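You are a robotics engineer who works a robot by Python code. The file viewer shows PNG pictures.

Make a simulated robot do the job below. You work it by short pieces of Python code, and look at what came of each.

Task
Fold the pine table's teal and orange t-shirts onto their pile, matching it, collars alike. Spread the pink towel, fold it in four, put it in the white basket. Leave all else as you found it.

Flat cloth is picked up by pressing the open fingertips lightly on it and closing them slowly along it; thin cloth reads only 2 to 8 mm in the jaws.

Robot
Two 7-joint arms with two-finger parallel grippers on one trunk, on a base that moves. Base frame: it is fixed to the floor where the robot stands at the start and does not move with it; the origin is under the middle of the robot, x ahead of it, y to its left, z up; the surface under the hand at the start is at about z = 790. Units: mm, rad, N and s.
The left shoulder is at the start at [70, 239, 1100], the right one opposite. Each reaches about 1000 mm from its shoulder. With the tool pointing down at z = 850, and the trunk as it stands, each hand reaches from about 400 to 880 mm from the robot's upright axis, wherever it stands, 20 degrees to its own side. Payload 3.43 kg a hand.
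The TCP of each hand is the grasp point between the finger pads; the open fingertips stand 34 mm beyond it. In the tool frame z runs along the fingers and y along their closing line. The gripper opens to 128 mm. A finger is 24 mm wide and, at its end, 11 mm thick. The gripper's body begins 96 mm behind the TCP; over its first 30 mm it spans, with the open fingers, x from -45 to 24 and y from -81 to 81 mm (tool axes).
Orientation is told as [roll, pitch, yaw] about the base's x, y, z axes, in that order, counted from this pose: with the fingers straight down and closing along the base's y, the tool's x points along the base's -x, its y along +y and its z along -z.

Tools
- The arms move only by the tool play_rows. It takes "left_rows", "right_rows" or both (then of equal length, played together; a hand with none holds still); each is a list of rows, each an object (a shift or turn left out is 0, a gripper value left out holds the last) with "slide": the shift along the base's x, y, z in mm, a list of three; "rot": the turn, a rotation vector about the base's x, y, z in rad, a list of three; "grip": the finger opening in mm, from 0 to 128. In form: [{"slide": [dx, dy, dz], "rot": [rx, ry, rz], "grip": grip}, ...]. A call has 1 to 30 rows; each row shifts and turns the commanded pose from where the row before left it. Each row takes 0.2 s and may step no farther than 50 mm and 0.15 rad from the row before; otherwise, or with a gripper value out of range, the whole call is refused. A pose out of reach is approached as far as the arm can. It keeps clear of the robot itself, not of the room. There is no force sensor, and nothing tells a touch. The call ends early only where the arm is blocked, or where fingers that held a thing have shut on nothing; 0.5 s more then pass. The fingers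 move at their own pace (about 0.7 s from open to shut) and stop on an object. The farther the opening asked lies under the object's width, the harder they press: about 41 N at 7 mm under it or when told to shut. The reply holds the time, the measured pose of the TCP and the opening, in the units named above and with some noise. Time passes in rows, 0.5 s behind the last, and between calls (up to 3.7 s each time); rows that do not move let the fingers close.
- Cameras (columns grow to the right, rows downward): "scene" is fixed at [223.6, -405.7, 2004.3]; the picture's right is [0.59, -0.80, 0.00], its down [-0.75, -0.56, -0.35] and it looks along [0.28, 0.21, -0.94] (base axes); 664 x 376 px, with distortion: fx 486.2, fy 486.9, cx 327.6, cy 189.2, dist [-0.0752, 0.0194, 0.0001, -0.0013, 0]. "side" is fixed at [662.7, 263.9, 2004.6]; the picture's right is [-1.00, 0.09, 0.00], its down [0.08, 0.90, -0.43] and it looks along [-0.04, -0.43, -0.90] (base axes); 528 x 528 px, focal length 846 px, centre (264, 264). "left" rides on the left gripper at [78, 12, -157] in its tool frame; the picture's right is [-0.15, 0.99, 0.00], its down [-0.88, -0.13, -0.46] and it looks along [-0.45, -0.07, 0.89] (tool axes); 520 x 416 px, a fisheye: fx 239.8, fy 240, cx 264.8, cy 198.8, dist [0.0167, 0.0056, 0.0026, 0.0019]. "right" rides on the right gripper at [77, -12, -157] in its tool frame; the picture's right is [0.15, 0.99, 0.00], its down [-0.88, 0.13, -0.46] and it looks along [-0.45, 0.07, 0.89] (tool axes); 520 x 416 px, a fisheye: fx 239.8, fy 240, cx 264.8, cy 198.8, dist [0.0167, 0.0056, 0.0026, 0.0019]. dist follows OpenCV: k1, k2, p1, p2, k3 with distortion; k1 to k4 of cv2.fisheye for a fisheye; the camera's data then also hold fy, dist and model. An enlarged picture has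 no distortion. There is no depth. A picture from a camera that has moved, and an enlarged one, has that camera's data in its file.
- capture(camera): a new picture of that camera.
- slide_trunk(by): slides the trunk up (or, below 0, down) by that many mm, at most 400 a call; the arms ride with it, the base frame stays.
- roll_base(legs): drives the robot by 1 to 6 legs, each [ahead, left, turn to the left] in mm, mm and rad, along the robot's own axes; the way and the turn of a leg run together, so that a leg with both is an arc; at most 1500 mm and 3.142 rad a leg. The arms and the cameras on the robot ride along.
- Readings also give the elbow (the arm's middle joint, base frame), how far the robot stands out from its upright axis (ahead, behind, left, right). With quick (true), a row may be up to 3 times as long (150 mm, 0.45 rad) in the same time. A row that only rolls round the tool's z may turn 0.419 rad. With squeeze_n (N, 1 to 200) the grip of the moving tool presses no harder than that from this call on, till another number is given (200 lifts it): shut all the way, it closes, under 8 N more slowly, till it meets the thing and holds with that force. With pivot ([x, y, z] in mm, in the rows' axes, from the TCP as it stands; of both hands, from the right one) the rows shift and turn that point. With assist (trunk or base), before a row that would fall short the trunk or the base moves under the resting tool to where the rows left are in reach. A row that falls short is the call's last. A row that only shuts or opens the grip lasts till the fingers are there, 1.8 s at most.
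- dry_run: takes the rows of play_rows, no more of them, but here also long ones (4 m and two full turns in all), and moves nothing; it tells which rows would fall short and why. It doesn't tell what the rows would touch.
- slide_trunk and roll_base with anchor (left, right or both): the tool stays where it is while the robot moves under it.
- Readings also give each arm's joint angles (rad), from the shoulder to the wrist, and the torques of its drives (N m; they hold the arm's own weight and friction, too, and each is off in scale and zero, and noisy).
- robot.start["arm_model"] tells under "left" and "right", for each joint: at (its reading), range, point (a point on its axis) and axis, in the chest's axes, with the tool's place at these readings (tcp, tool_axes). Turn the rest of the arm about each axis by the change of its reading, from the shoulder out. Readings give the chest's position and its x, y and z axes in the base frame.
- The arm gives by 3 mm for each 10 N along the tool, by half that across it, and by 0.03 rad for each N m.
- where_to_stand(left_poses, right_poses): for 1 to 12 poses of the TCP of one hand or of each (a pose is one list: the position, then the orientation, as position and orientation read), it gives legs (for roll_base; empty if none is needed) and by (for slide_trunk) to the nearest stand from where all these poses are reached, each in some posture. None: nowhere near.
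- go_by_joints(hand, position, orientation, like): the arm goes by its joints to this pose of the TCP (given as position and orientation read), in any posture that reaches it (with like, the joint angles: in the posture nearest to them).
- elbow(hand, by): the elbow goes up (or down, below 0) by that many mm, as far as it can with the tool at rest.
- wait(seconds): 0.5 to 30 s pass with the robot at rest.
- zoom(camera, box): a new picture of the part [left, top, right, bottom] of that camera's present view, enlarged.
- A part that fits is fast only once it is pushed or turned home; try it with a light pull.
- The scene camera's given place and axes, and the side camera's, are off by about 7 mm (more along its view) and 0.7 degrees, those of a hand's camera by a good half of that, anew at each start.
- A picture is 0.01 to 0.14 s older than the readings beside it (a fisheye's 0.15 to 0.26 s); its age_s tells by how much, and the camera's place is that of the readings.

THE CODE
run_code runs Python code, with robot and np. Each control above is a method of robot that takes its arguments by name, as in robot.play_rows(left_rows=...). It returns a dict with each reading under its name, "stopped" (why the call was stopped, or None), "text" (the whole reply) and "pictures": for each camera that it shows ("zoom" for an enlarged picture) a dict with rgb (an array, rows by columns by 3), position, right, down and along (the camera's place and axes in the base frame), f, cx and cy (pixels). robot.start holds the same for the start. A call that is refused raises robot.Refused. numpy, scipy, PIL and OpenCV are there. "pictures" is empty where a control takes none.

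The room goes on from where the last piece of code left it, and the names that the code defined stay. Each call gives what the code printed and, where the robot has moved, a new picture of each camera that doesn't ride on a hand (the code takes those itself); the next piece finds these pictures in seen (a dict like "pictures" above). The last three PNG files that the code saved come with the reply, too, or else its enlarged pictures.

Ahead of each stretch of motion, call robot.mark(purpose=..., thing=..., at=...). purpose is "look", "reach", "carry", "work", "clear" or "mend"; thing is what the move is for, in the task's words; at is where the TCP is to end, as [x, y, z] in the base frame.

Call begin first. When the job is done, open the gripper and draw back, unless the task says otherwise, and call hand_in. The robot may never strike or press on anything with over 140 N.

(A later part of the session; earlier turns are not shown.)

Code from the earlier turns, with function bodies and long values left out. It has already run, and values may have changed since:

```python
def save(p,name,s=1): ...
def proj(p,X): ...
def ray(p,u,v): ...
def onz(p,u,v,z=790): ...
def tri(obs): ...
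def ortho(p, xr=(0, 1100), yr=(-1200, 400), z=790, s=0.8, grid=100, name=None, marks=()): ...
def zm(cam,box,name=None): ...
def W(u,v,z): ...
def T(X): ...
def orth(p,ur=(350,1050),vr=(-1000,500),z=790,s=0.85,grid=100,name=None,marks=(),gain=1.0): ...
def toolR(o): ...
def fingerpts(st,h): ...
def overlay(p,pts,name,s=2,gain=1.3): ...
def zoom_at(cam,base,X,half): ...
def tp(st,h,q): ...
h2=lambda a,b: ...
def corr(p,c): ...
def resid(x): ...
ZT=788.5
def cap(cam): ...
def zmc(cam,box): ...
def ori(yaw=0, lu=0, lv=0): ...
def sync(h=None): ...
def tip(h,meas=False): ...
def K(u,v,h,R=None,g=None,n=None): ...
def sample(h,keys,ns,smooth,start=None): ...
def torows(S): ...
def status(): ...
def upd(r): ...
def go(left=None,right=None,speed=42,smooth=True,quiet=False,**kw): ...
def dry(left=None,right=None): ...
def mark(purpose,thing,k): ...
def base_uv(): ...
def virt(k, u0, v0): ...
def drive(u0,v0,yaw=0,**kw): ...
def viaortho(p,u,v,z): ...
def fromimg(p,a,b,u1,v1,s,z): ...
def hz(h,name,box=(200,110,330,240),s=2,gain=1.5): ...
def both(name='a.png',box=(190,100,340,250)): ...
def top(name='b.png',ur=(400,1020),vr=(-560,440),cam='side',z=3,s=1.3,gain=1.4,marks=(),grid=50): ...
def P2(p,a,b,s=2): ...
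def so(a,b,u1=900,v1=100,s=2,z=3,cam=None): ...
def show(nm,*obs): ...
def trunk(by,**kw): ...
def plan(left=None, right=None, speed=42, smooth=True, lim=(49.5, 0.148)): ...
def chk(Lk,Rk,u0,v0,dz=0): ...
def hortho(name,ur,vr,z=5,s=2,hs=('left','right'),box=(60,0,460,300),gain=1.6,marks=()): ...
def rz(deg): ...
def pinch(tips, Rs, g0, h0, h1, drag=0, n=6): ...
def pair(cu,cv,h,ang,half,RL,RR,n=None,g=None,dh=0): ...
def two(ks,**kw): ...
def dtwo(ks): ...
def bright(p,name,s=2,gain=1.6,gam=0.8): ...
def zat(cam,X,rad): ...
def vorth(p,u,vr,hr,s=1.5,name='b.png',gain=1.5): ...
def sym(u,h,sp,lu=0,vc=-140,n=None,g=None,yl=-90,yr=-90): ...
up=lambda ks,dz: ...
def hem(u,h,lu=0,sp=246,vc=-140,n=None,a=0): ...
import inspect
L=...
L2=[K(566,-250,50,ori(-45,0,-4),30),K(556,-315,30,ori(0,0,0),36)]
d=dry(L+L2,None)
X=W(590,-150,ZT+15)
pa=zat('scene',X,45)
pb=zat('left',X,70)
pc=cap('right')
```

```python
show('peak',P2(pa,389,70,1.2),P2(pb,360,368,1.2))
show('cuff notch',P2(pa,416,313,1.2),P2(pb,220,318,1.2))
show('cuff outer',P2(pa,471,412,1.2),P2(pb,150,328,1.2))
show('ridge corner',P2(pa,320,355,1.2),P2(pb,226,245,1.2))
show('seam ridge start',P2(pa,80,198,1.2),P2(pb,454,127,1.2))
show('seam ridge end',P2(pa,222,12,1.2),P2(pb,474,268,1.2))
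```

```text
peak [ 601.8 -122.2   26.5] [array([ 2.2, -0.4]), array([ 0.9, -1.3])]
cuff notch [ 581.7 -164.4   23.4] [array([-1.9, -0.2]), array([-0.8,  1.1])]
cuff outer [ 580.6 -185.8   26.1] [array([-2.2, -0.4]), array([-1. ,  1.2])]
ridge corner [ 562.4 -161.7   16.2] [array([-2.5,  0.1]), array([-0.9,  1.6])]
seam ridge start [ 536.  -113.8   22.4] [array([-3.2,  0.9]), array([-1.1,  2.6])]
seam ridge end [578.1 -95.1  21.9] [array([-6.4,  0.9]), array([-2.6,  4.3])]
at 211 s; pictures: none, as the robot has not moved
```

```python
mark('reach','orange t-shirt',(549,-304,1))
go([K(549,-320,14,ori(0),36,n=2),K(549,-320,0.8,None,36,n=2)],[K(874,-277,12,ori(-3),36,n=2),K(874,-277,0.5,None,36,n=2)],smooth=False)
both('a.png',(160,70,370,280))
```

```text
rows 4 t 212.3
left tip [ 549.9 -320.7    4.9] cmd [ 549.  -320.     0.8] rot err 0.4 grip 35.3 q [ 1.34 -0.14 -1.76  1.67  1.32 -1.44  1.84] tau [17.3 -2.9  6.6 -0.4 -0.3  1.1  0.2]
right tip [ 873.6 -278.7    3.6] cmd [ 874.  -277.     0.5] rot err 0.2 grip 35.6 q [ 1.43  0.3  -1.76  1.04 -1.57  1.3  -2.33] tau [24.5 -0.5  5.6 -1.2 -0.1 -0.  -0. ]
at 212 s; pictures: scene, side, a.png
```

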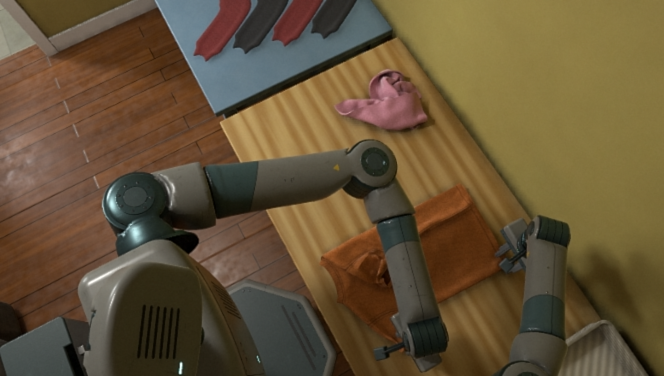

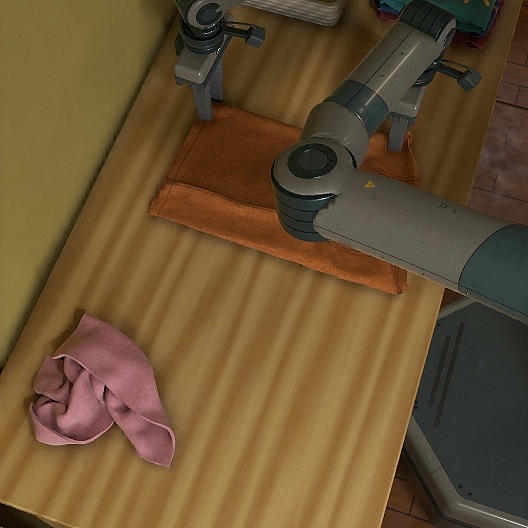

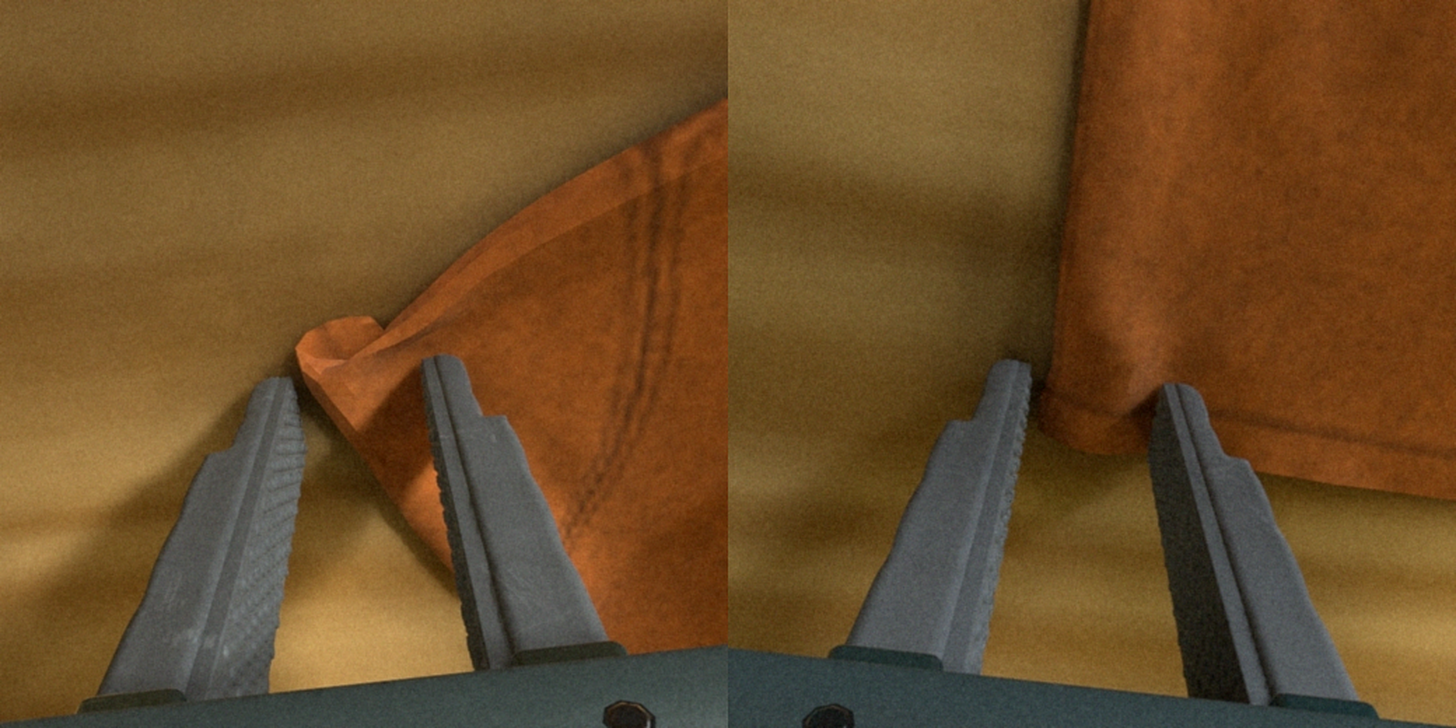

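```python
mark('work','orange t-shirt',(549,-304,1))
go(**pinch({'left':(549,-320,(0,1)),'right':(874,-277,(0.05,1))},{},36,0.8,0.8,0,5),smooth=False)
both('a.png',(160,70,370,280))
```

```text
rows 8 t 218.8
left tip [ 549.5 -306.3    5.1] cmd [ 549.  -304.     0.8] rot err 0.2 grip 7.6 q [ 1.34 -0.1  -1.76  1.72  1.31 -1.44  1.86] tau [18.2  0.1  4.1 -0.1 -0.2 -0.   0.3]
right tip [ 874.7 -263.6    3.6] cmd [ 874.8 -261.     0.8] rot err 0.2 grip 3.2 q [ 1.43  0.27 -1.76  1.02 -1.57  1.3  -2.33] tau [24.2 -1.1  5.4 -0.4  0.3 -0.3 -0. ]
at 219 s; pictures: scene, side, a.png
```

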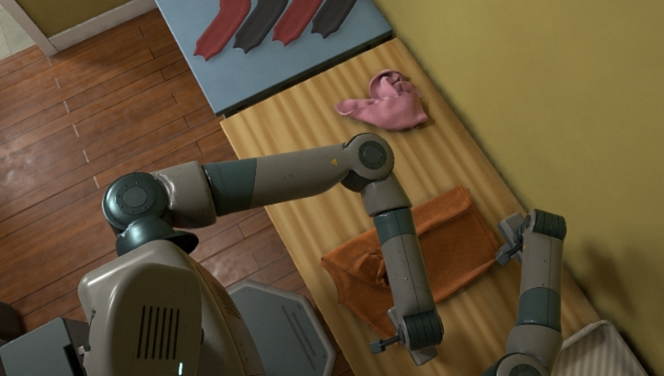

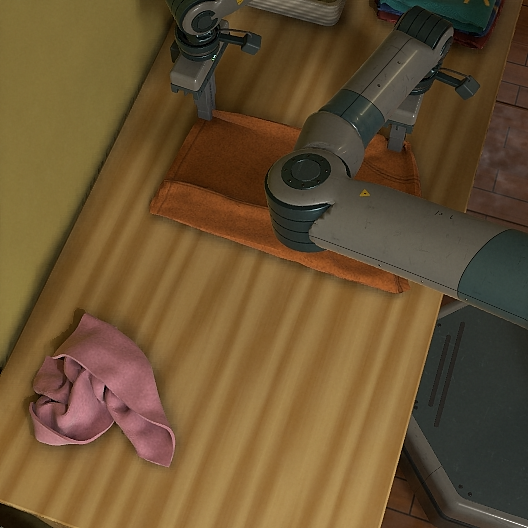

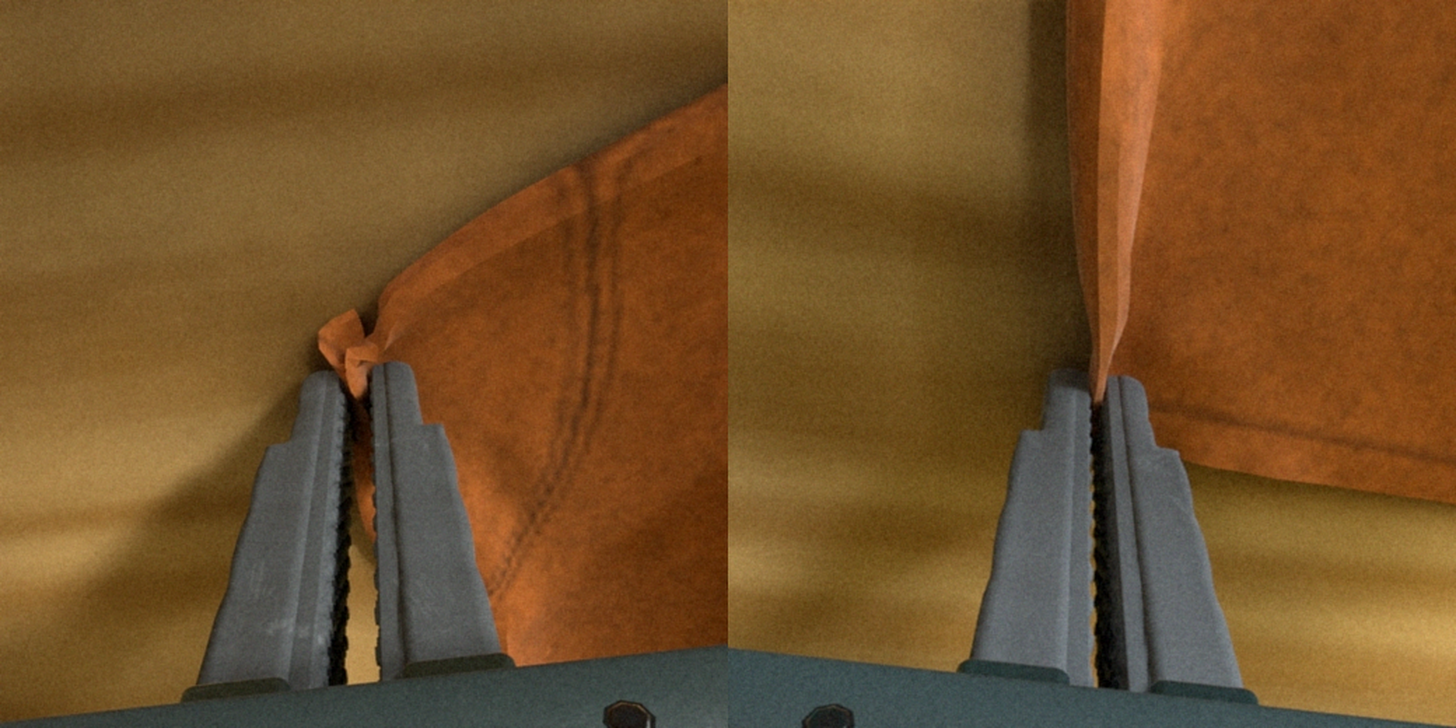

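```python
mark('work','orange t-shirt',(549,-112,36))
L=[K(549,-280,58,ori(0,0,6)),K(549,-210,92,ori(0,0,20)),K(549,-142,72,ori(0,0,35)),K(550,-112,37,ori(0,0,45))]
R_=[K(875,-250,28,ori(-2,-3,6)),K(875,-220,42,ori(-1,-10,20)),K(875,-193,36,ori(0,-16,33)),K(876,-182,25,ori(0,-20,42))]
d=dry(L,R_); assert d['text'].startswith('every')
go(L,R_)
top('t2.png',(430,920),(-330,20),cam='scene',s=1.8)
top('t1.png',(430,920),(-330,20),cam='side',s=1.8)
hortho('c.png',(440,920),(-300,20),z=8,s=1.8,hs=('left','right'),box=(0,0,520,416))
```

```text
every row is in reach
rows 9 t 222.1
left tip [ 551.2 -111.8   36.9] cmd [ 550. -112.   37.] rot err 0.2 grip 3.2 q [ 1.07  0.86 -1.6   2.23  1.24 -0.68  1.31] tau [16.4  5.4  7.6  3.3 -0.5  1.5  0.3]
right tip [ 875.6 -181.7   24.8] cmd [ 876. -182.   25.] rot err 0.1 grip 3.2 q [ 1.43 -0.25 -2.14  0.79 -1.94  1.61 -1.98] tau [26.5 -1.5  4.  -3.9 -0.6  0.6 -0.1]
at 222 s; pictures: scene, side, t2.png, t1.png, c.png
```

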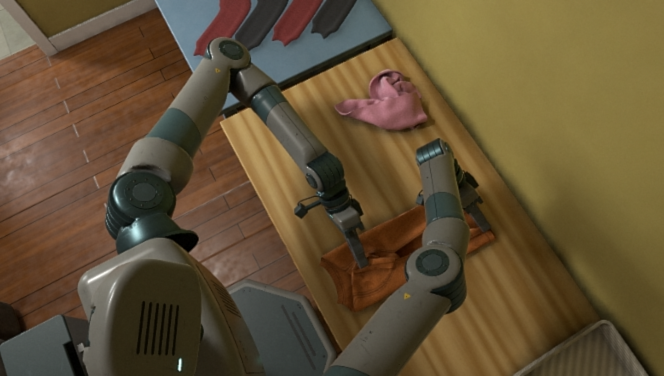

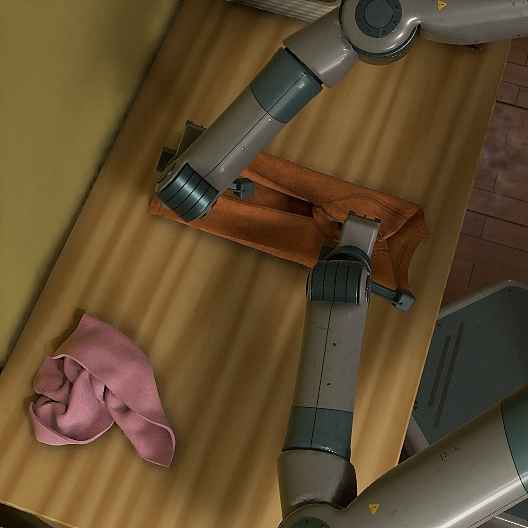

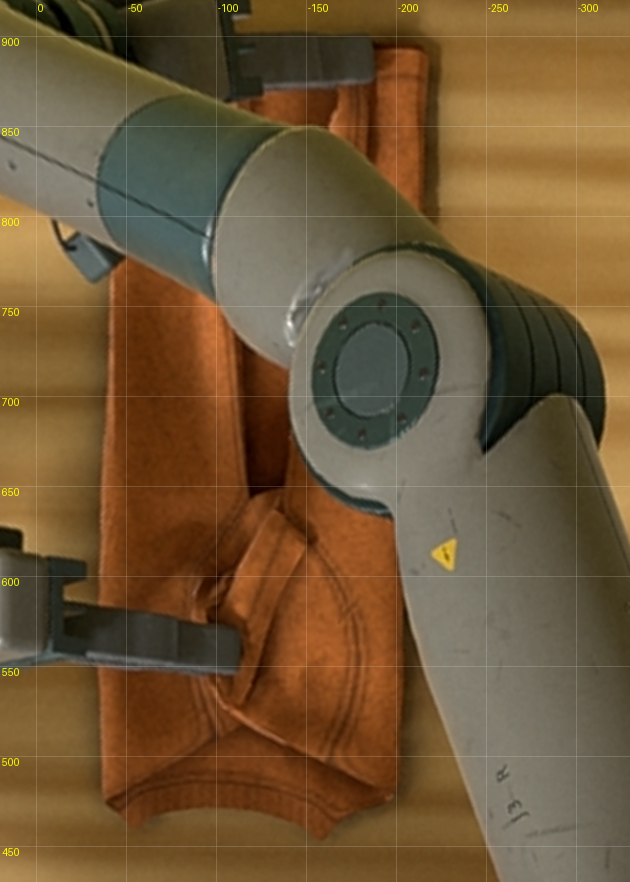

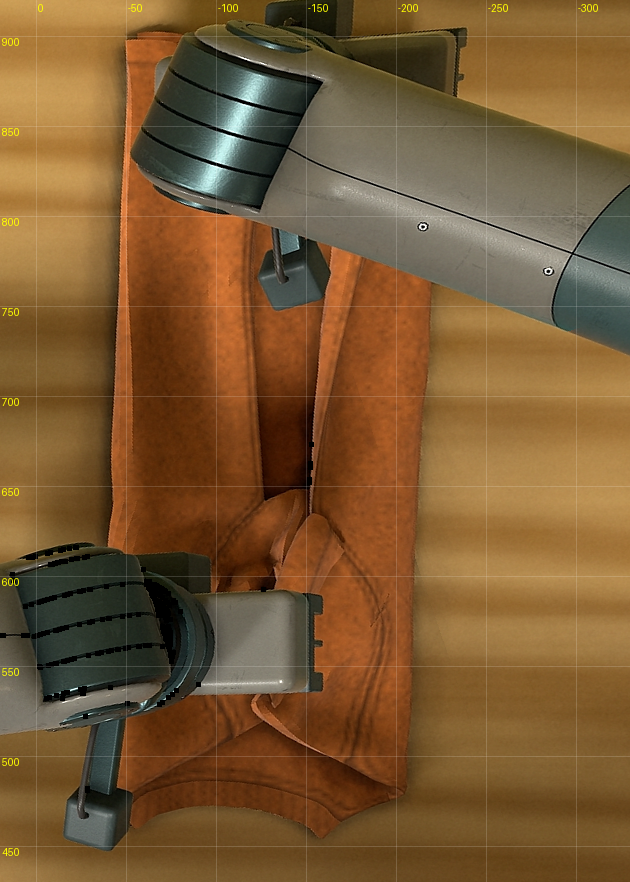

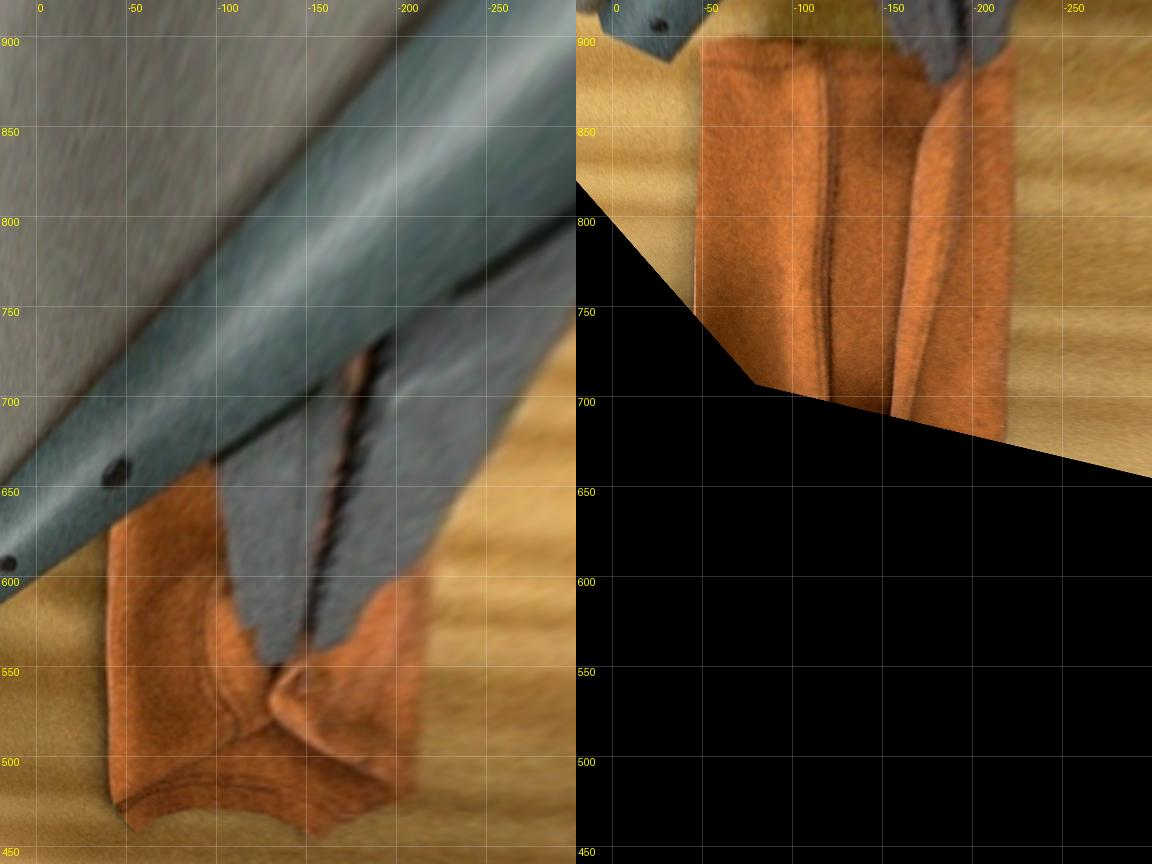

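```python
L=[K(550,-112,37,None,20,n=2),K(550,-111,37,None,20,n=1),K(550,-82,36,ori(0,0,24),20,n=3)]
R_=[K(876,-182,25,None,20,n=2),K(876,-181,24,None,20,n=1),K(876,-152,22,ori(0,-12,22),20,n=3)]
L2=[K(535,-62,70,ori(-30,0,18),30),K(500,-50,70,ori(-70,0,12),38),K(477,-49,34,ori(-92,0,8),38)]
R2=[K(820,-185,85,ori(-20,-6,4),30),K(600,-215,100,ori(-70,0,-8),38),K(487,-188,34,ori(-92,0,-8),38)]
d=dry(L+L2,R_+R2); assert d['text'].startswith('every')
mark('clear','orange t-shirt',(550,-82,36))
go(L,R_,smooth=False,quiet=True)
mark('reach','orange t-shirt',(477,-49,34))
go(L2,R2)
top('t2.png',(430,920),(-330,20),cam='scene',s=1.8)
top('t1.png',(430,920),(-330,20),cam='side',s=1.8)
both('a.png',(130,60,400,330))
```

```text
every row is in reach
rows 15 t 228.7
left tip [478.1 -49.2  33.8] cmd [477. -49.  34.] rot err 0.3 grip 38.5 q [ 1.44  0.58 -1.92  2.48  1.11 -1.28  0.36] tau [19.4  2.1  6.7  2.1 -0.6  1.   0.2]
right tip [ 486.1 -189.3   33.6] cmd [ 487. -188.   34.] rot err 0.4 grip 37.4 q [ 1.33  0.48 -1.77  2.4  -1.99  1.4   0.42] tau [18.2  0.   6.4  2.3 -0.1 -0.2 -0. ]
at 229 s; pictures: scene, side, t2.png, t1.png, a.png
```

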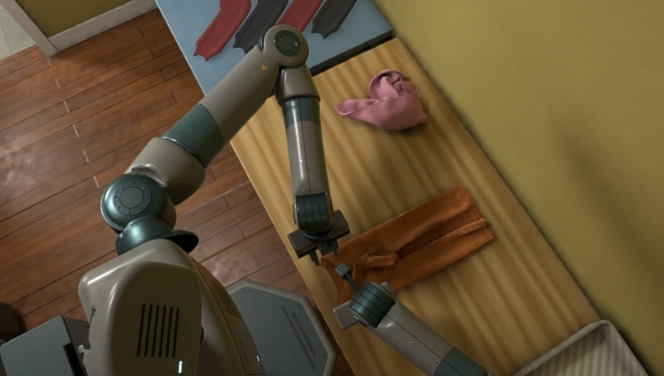

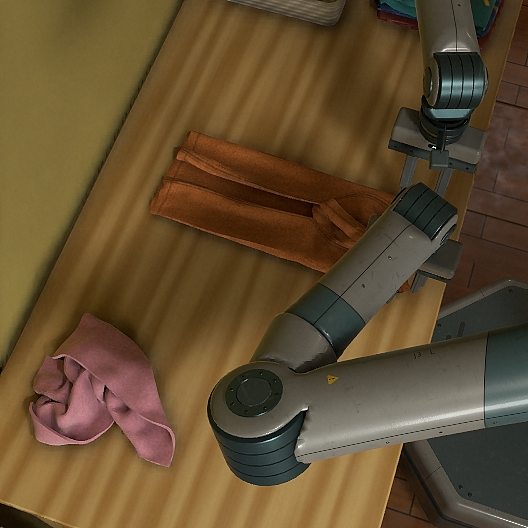

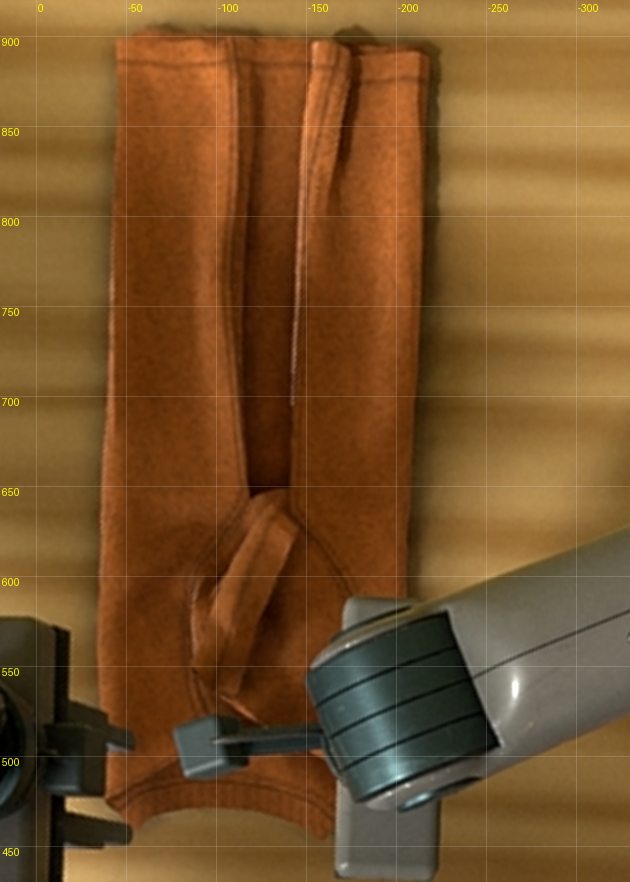

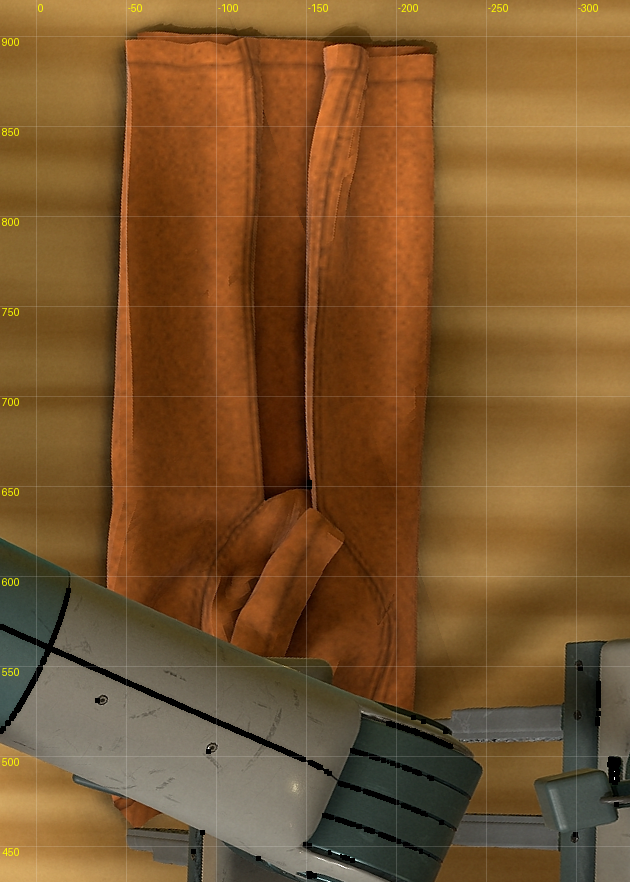

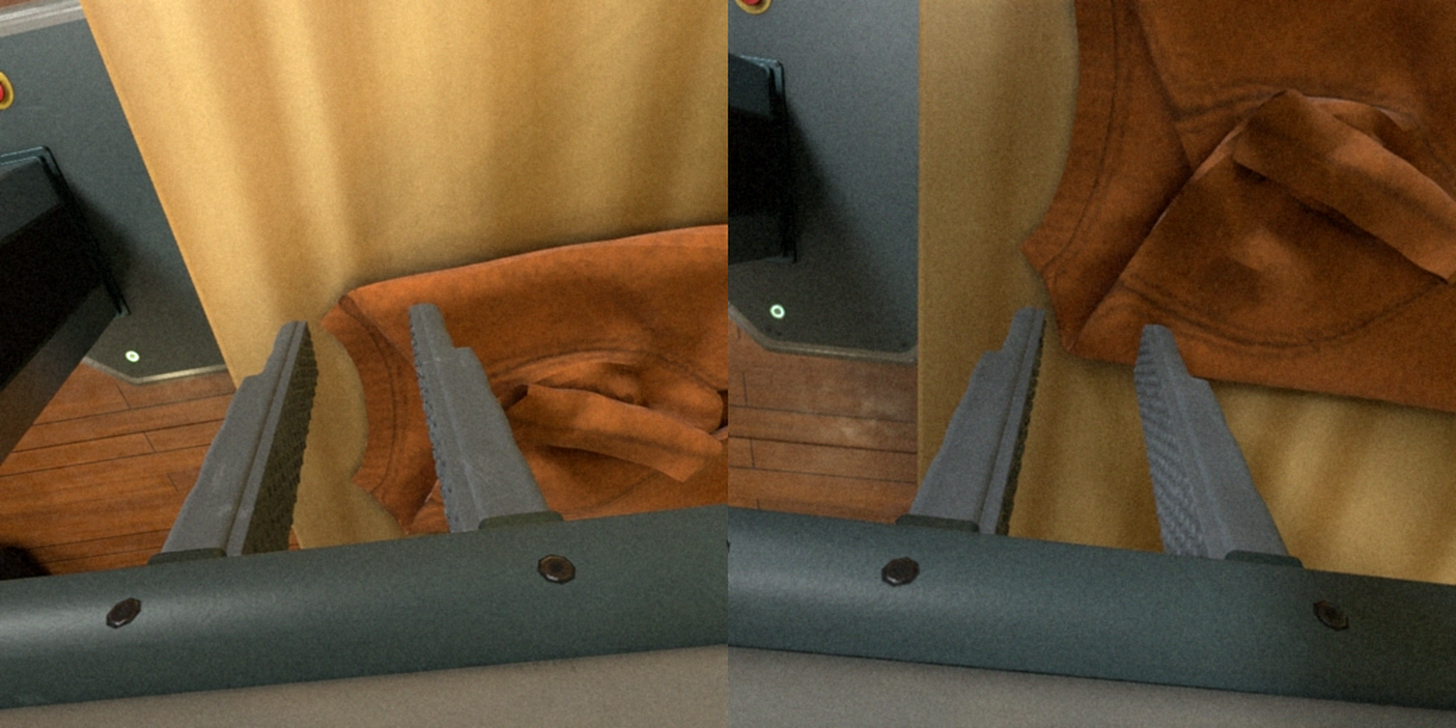

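```python
mark('reach','orange t-shirt',(477,-49,2))
go([K(476.5,-48,14,None,38,n=1),K(476.5,-48,2,None,38,n=2)],[K(487,-187,14,None,38,n=1),K(487,-187,2,None,38,n=2)],smooth=False)
both('b.png',(160,70,370,280))
```

```text
rows 3 t 229.7
left tip [477.4 -48.2   5.3] cmd [476.5 -48.    2. ] rot err 0.5 grip 38.5 q [ 1.38  0.58 -1.95  2.44  1.03 -1.26  0.34] tau [14.9  2.1  4.6  1.1 -0.2  0.9  0.3]
right tip [ 486.7 -187.7    5.6] cmd [ 487. -187.    2.] rot err 0.3 grip 37.4 q [ 1.28  0.48 -1.8   2.36 -2.07  1.38  0.39] tau [14.9  0.6  3.4  1.6  0.2 -0.1  0. ]
at 230 s; pictures: scene, side, b.png
```

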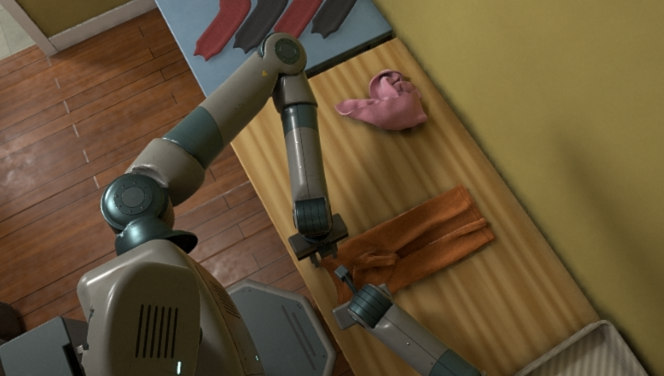

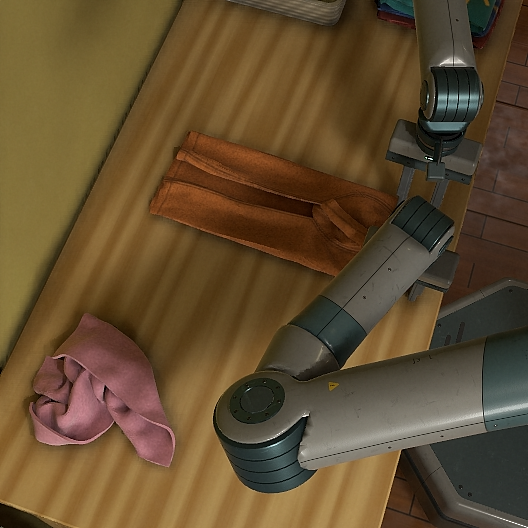

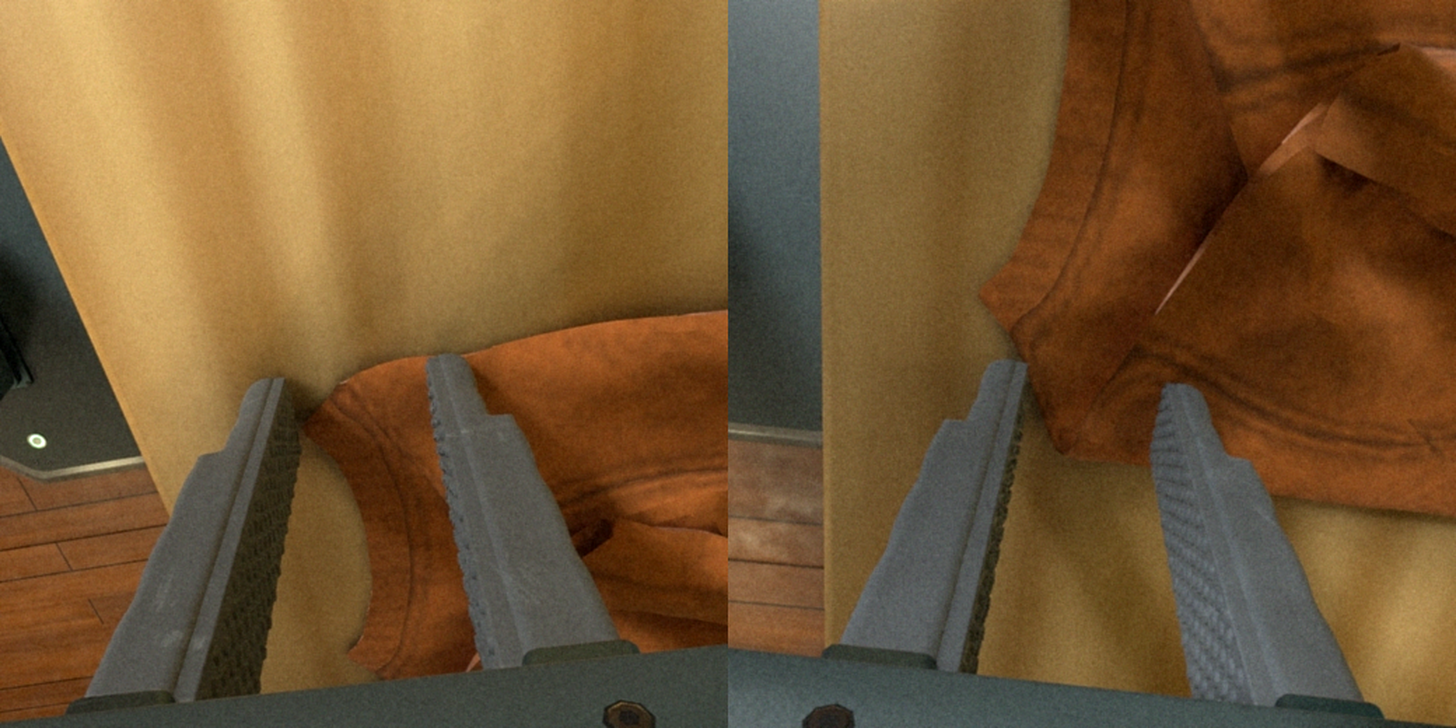

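```python
mark('work','orange t-shirt',(494,-48,2))
go(**pinch({'left':(476.5,-48,(1,-0.03)),'right':(487,-187,(1,-0.03))},{},38,2,2,0,5),smooth=False)
both('b.png',(160,70,370,280))
```

```text
rows 8 t 236.2
left tip [493.5 -49.1   5.3] cmd [493.5 -48.5   2. ] rot err 0.3 grip 1.8 q [ 1.4   0.58 -1.95  2.4   1.07 -1.23  0.29] tau [17.3  2.3  5.3 -0.3 -1.1  0.4  0.3]
right tip [ 502.4 -188.1    5.7] cmd [ 504.  -187.5    2. ] rot err 0.5 grip 6.5 q [ 1.29  0.49 -1.79  2.32 -2.03  1.35  0.33] tau [17.   2.2  4.2 -0.1 -0.5  0.4 -0.1]
at 236 s; pictures: scene, side, b.png
```

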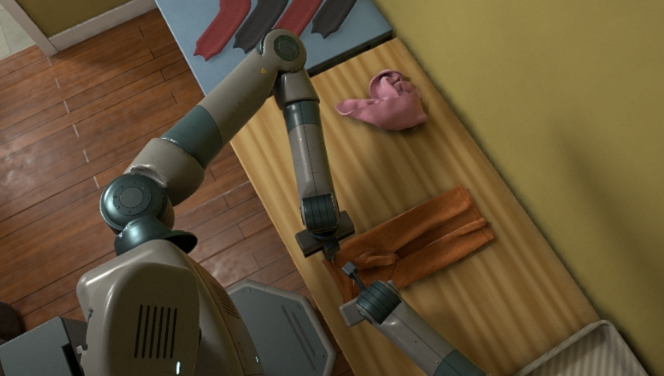

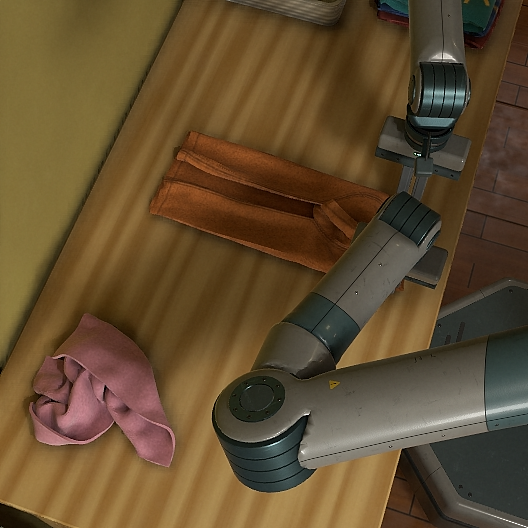

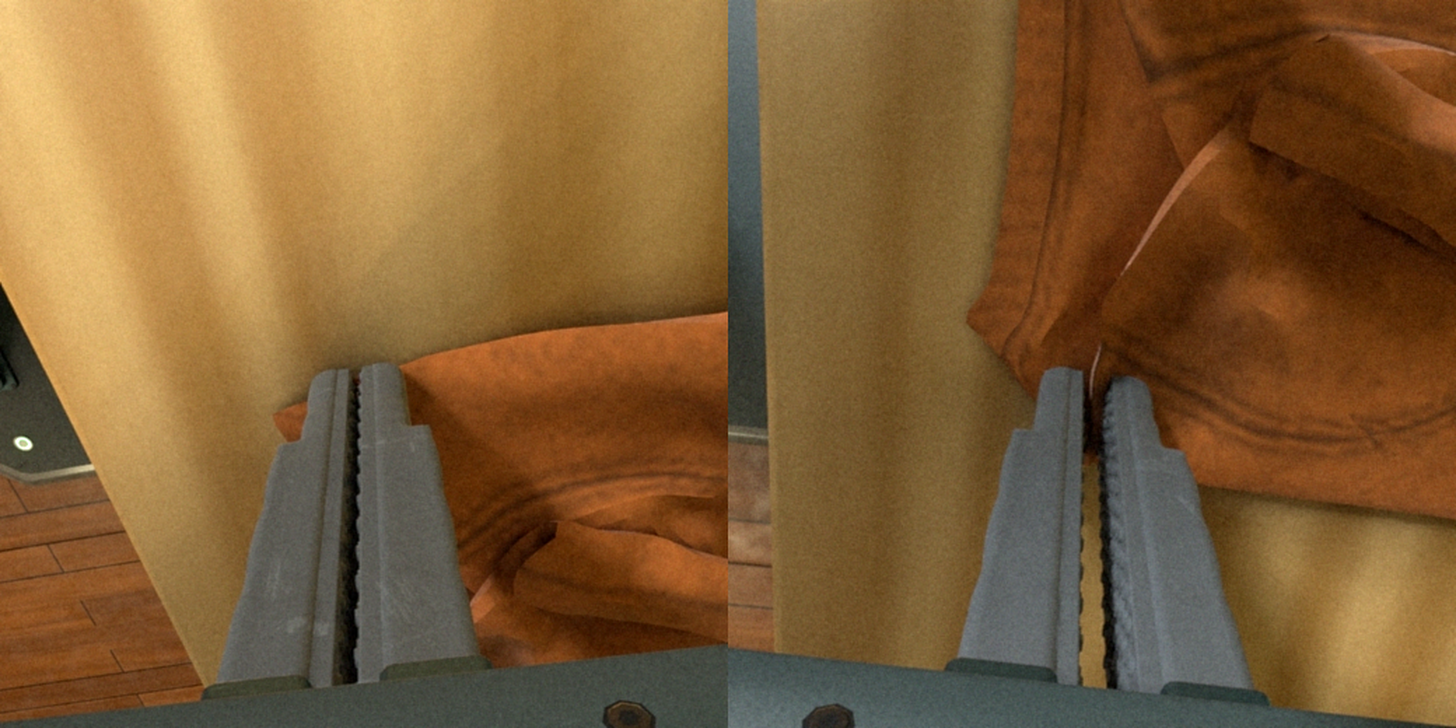

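```python
mark('work','orange t-shirt',(872,-62,36))
L=[K(508,-49,50,ori(-92,2,8))];R_=[K(518,-188,50,ori(-92,2,-8))]
go(L,R_)
both('b.png',(130,50,400,320))
p=zat('side',W(520,-120,ZT+30),130);bright(p,'a.png',1.5,1.6)
p=zat('scene',W(520,-120,ZT+30),130);bright(p,'c.png',1.5,1.6)
```

```text
rows 2 t 237.3
left tip [508.9 -49.6  50. ] cmd [508. -49.  50.] rot err 0.3 grip 1.8 q [ 1.5   0.59 -1.89  2.39  1.26 -1.23  0.23] tau [20.3  0.2  7.8  0.7 -0.4  0.8  0.2]
right tip [ 518.3 -188.7   50.1] cmd [ 518. -188.   50.] rot err 0.2 grip 6.1 q [ 1.38  0.5  -1.73  2.31 -1.87  1.36  0.3 ] tau [19.9  1.1  7.4  1.4  0.1 -0.2 -0.1]
at 237 s; pictures: scene, side, b.png, a.png, c.png
```

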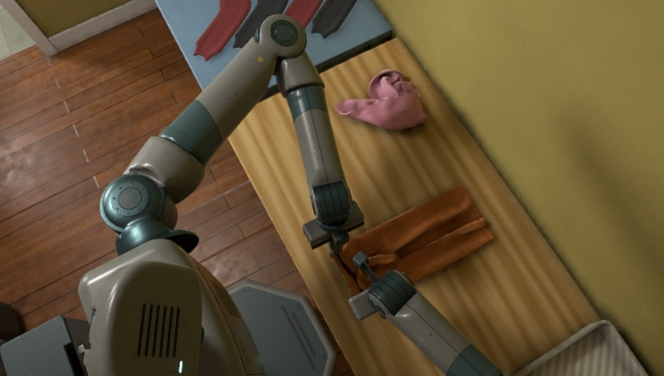

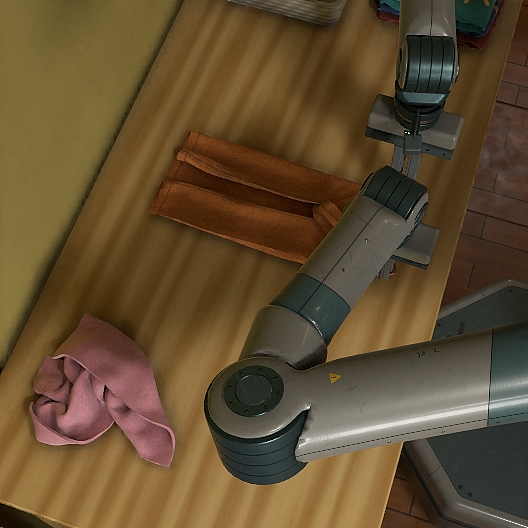

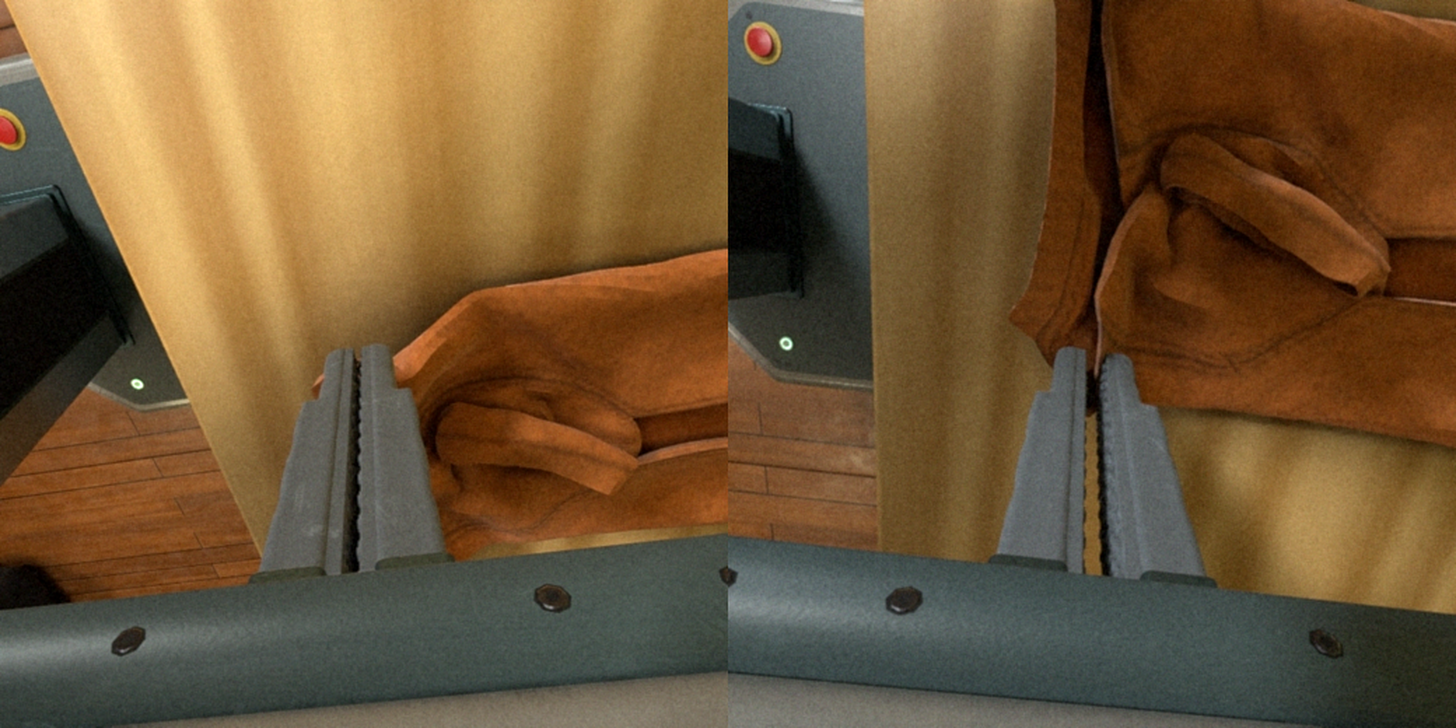

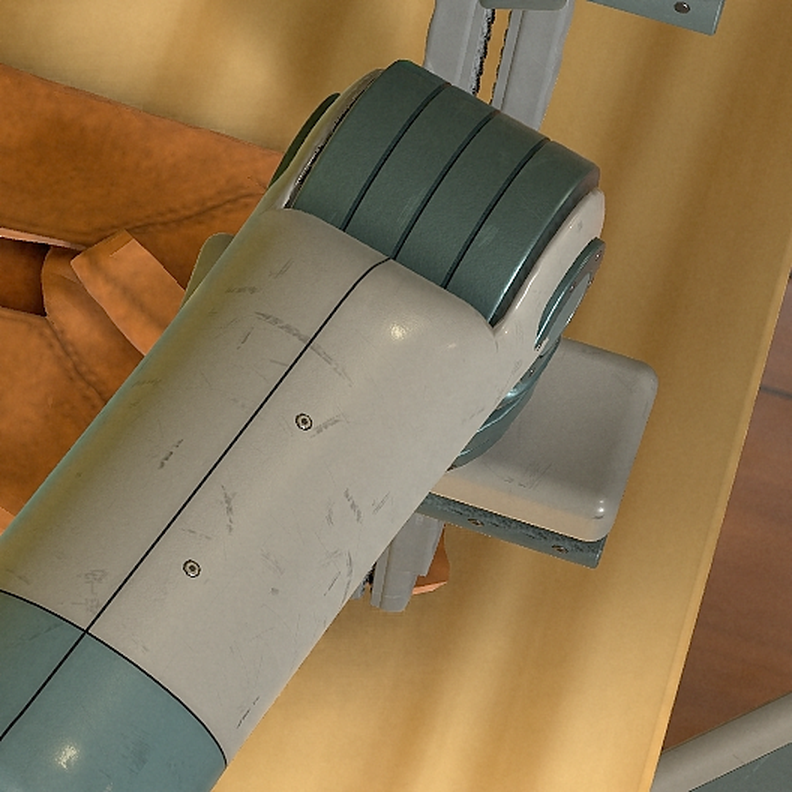

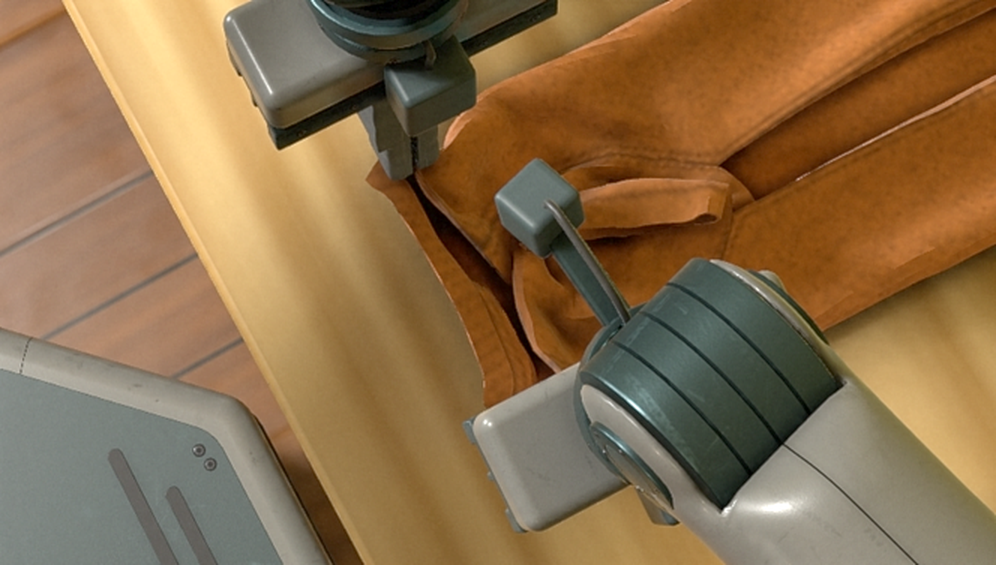

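```python
L=[K(514,-50,120,ori(-92,2,8)),K(522,-52,195,ori(-92,4,8))];R_=[K(524,-189,115,ori(-92,2,-8)),K(529,-191,186,ori(-92,4,-8))]
d=dry(L,R_); assert d['text'].startswith('every')
go(L,R_)
top('t2.png',(430,920),(-330,20),cam='scene',s=1.8)
top('t1.png',(430,920),(-330,20),cam='side',s=1.8)
both('b.png',(130,50,400,320))
```

```text
every row is in reach
rows 4 t 238.8
left tip [523.  -52.5 194.3] cmd [522. -52. 195.] rot err 0.2 grip 1.8 q [ 1.78  0.62 -1.69  2.37  1.73 -1.3   0.11] tau [20.9  0.3  7.9 -2.  -0.4  0.9  0.2]
right tip [ 528.6 -192.4  185.5] cmd [ 529. -191.  186.] rot err 0.3 grip 6.1 q [ 1.62  0.52 -1.54  2.31 -1.46  1.44  0.25] tau [20.6  0.6  7.8 -1.5  0.2 -0.1 -0.1]
at 239 s; pictures: scene, side, t2.png, t1.png, b.png
```

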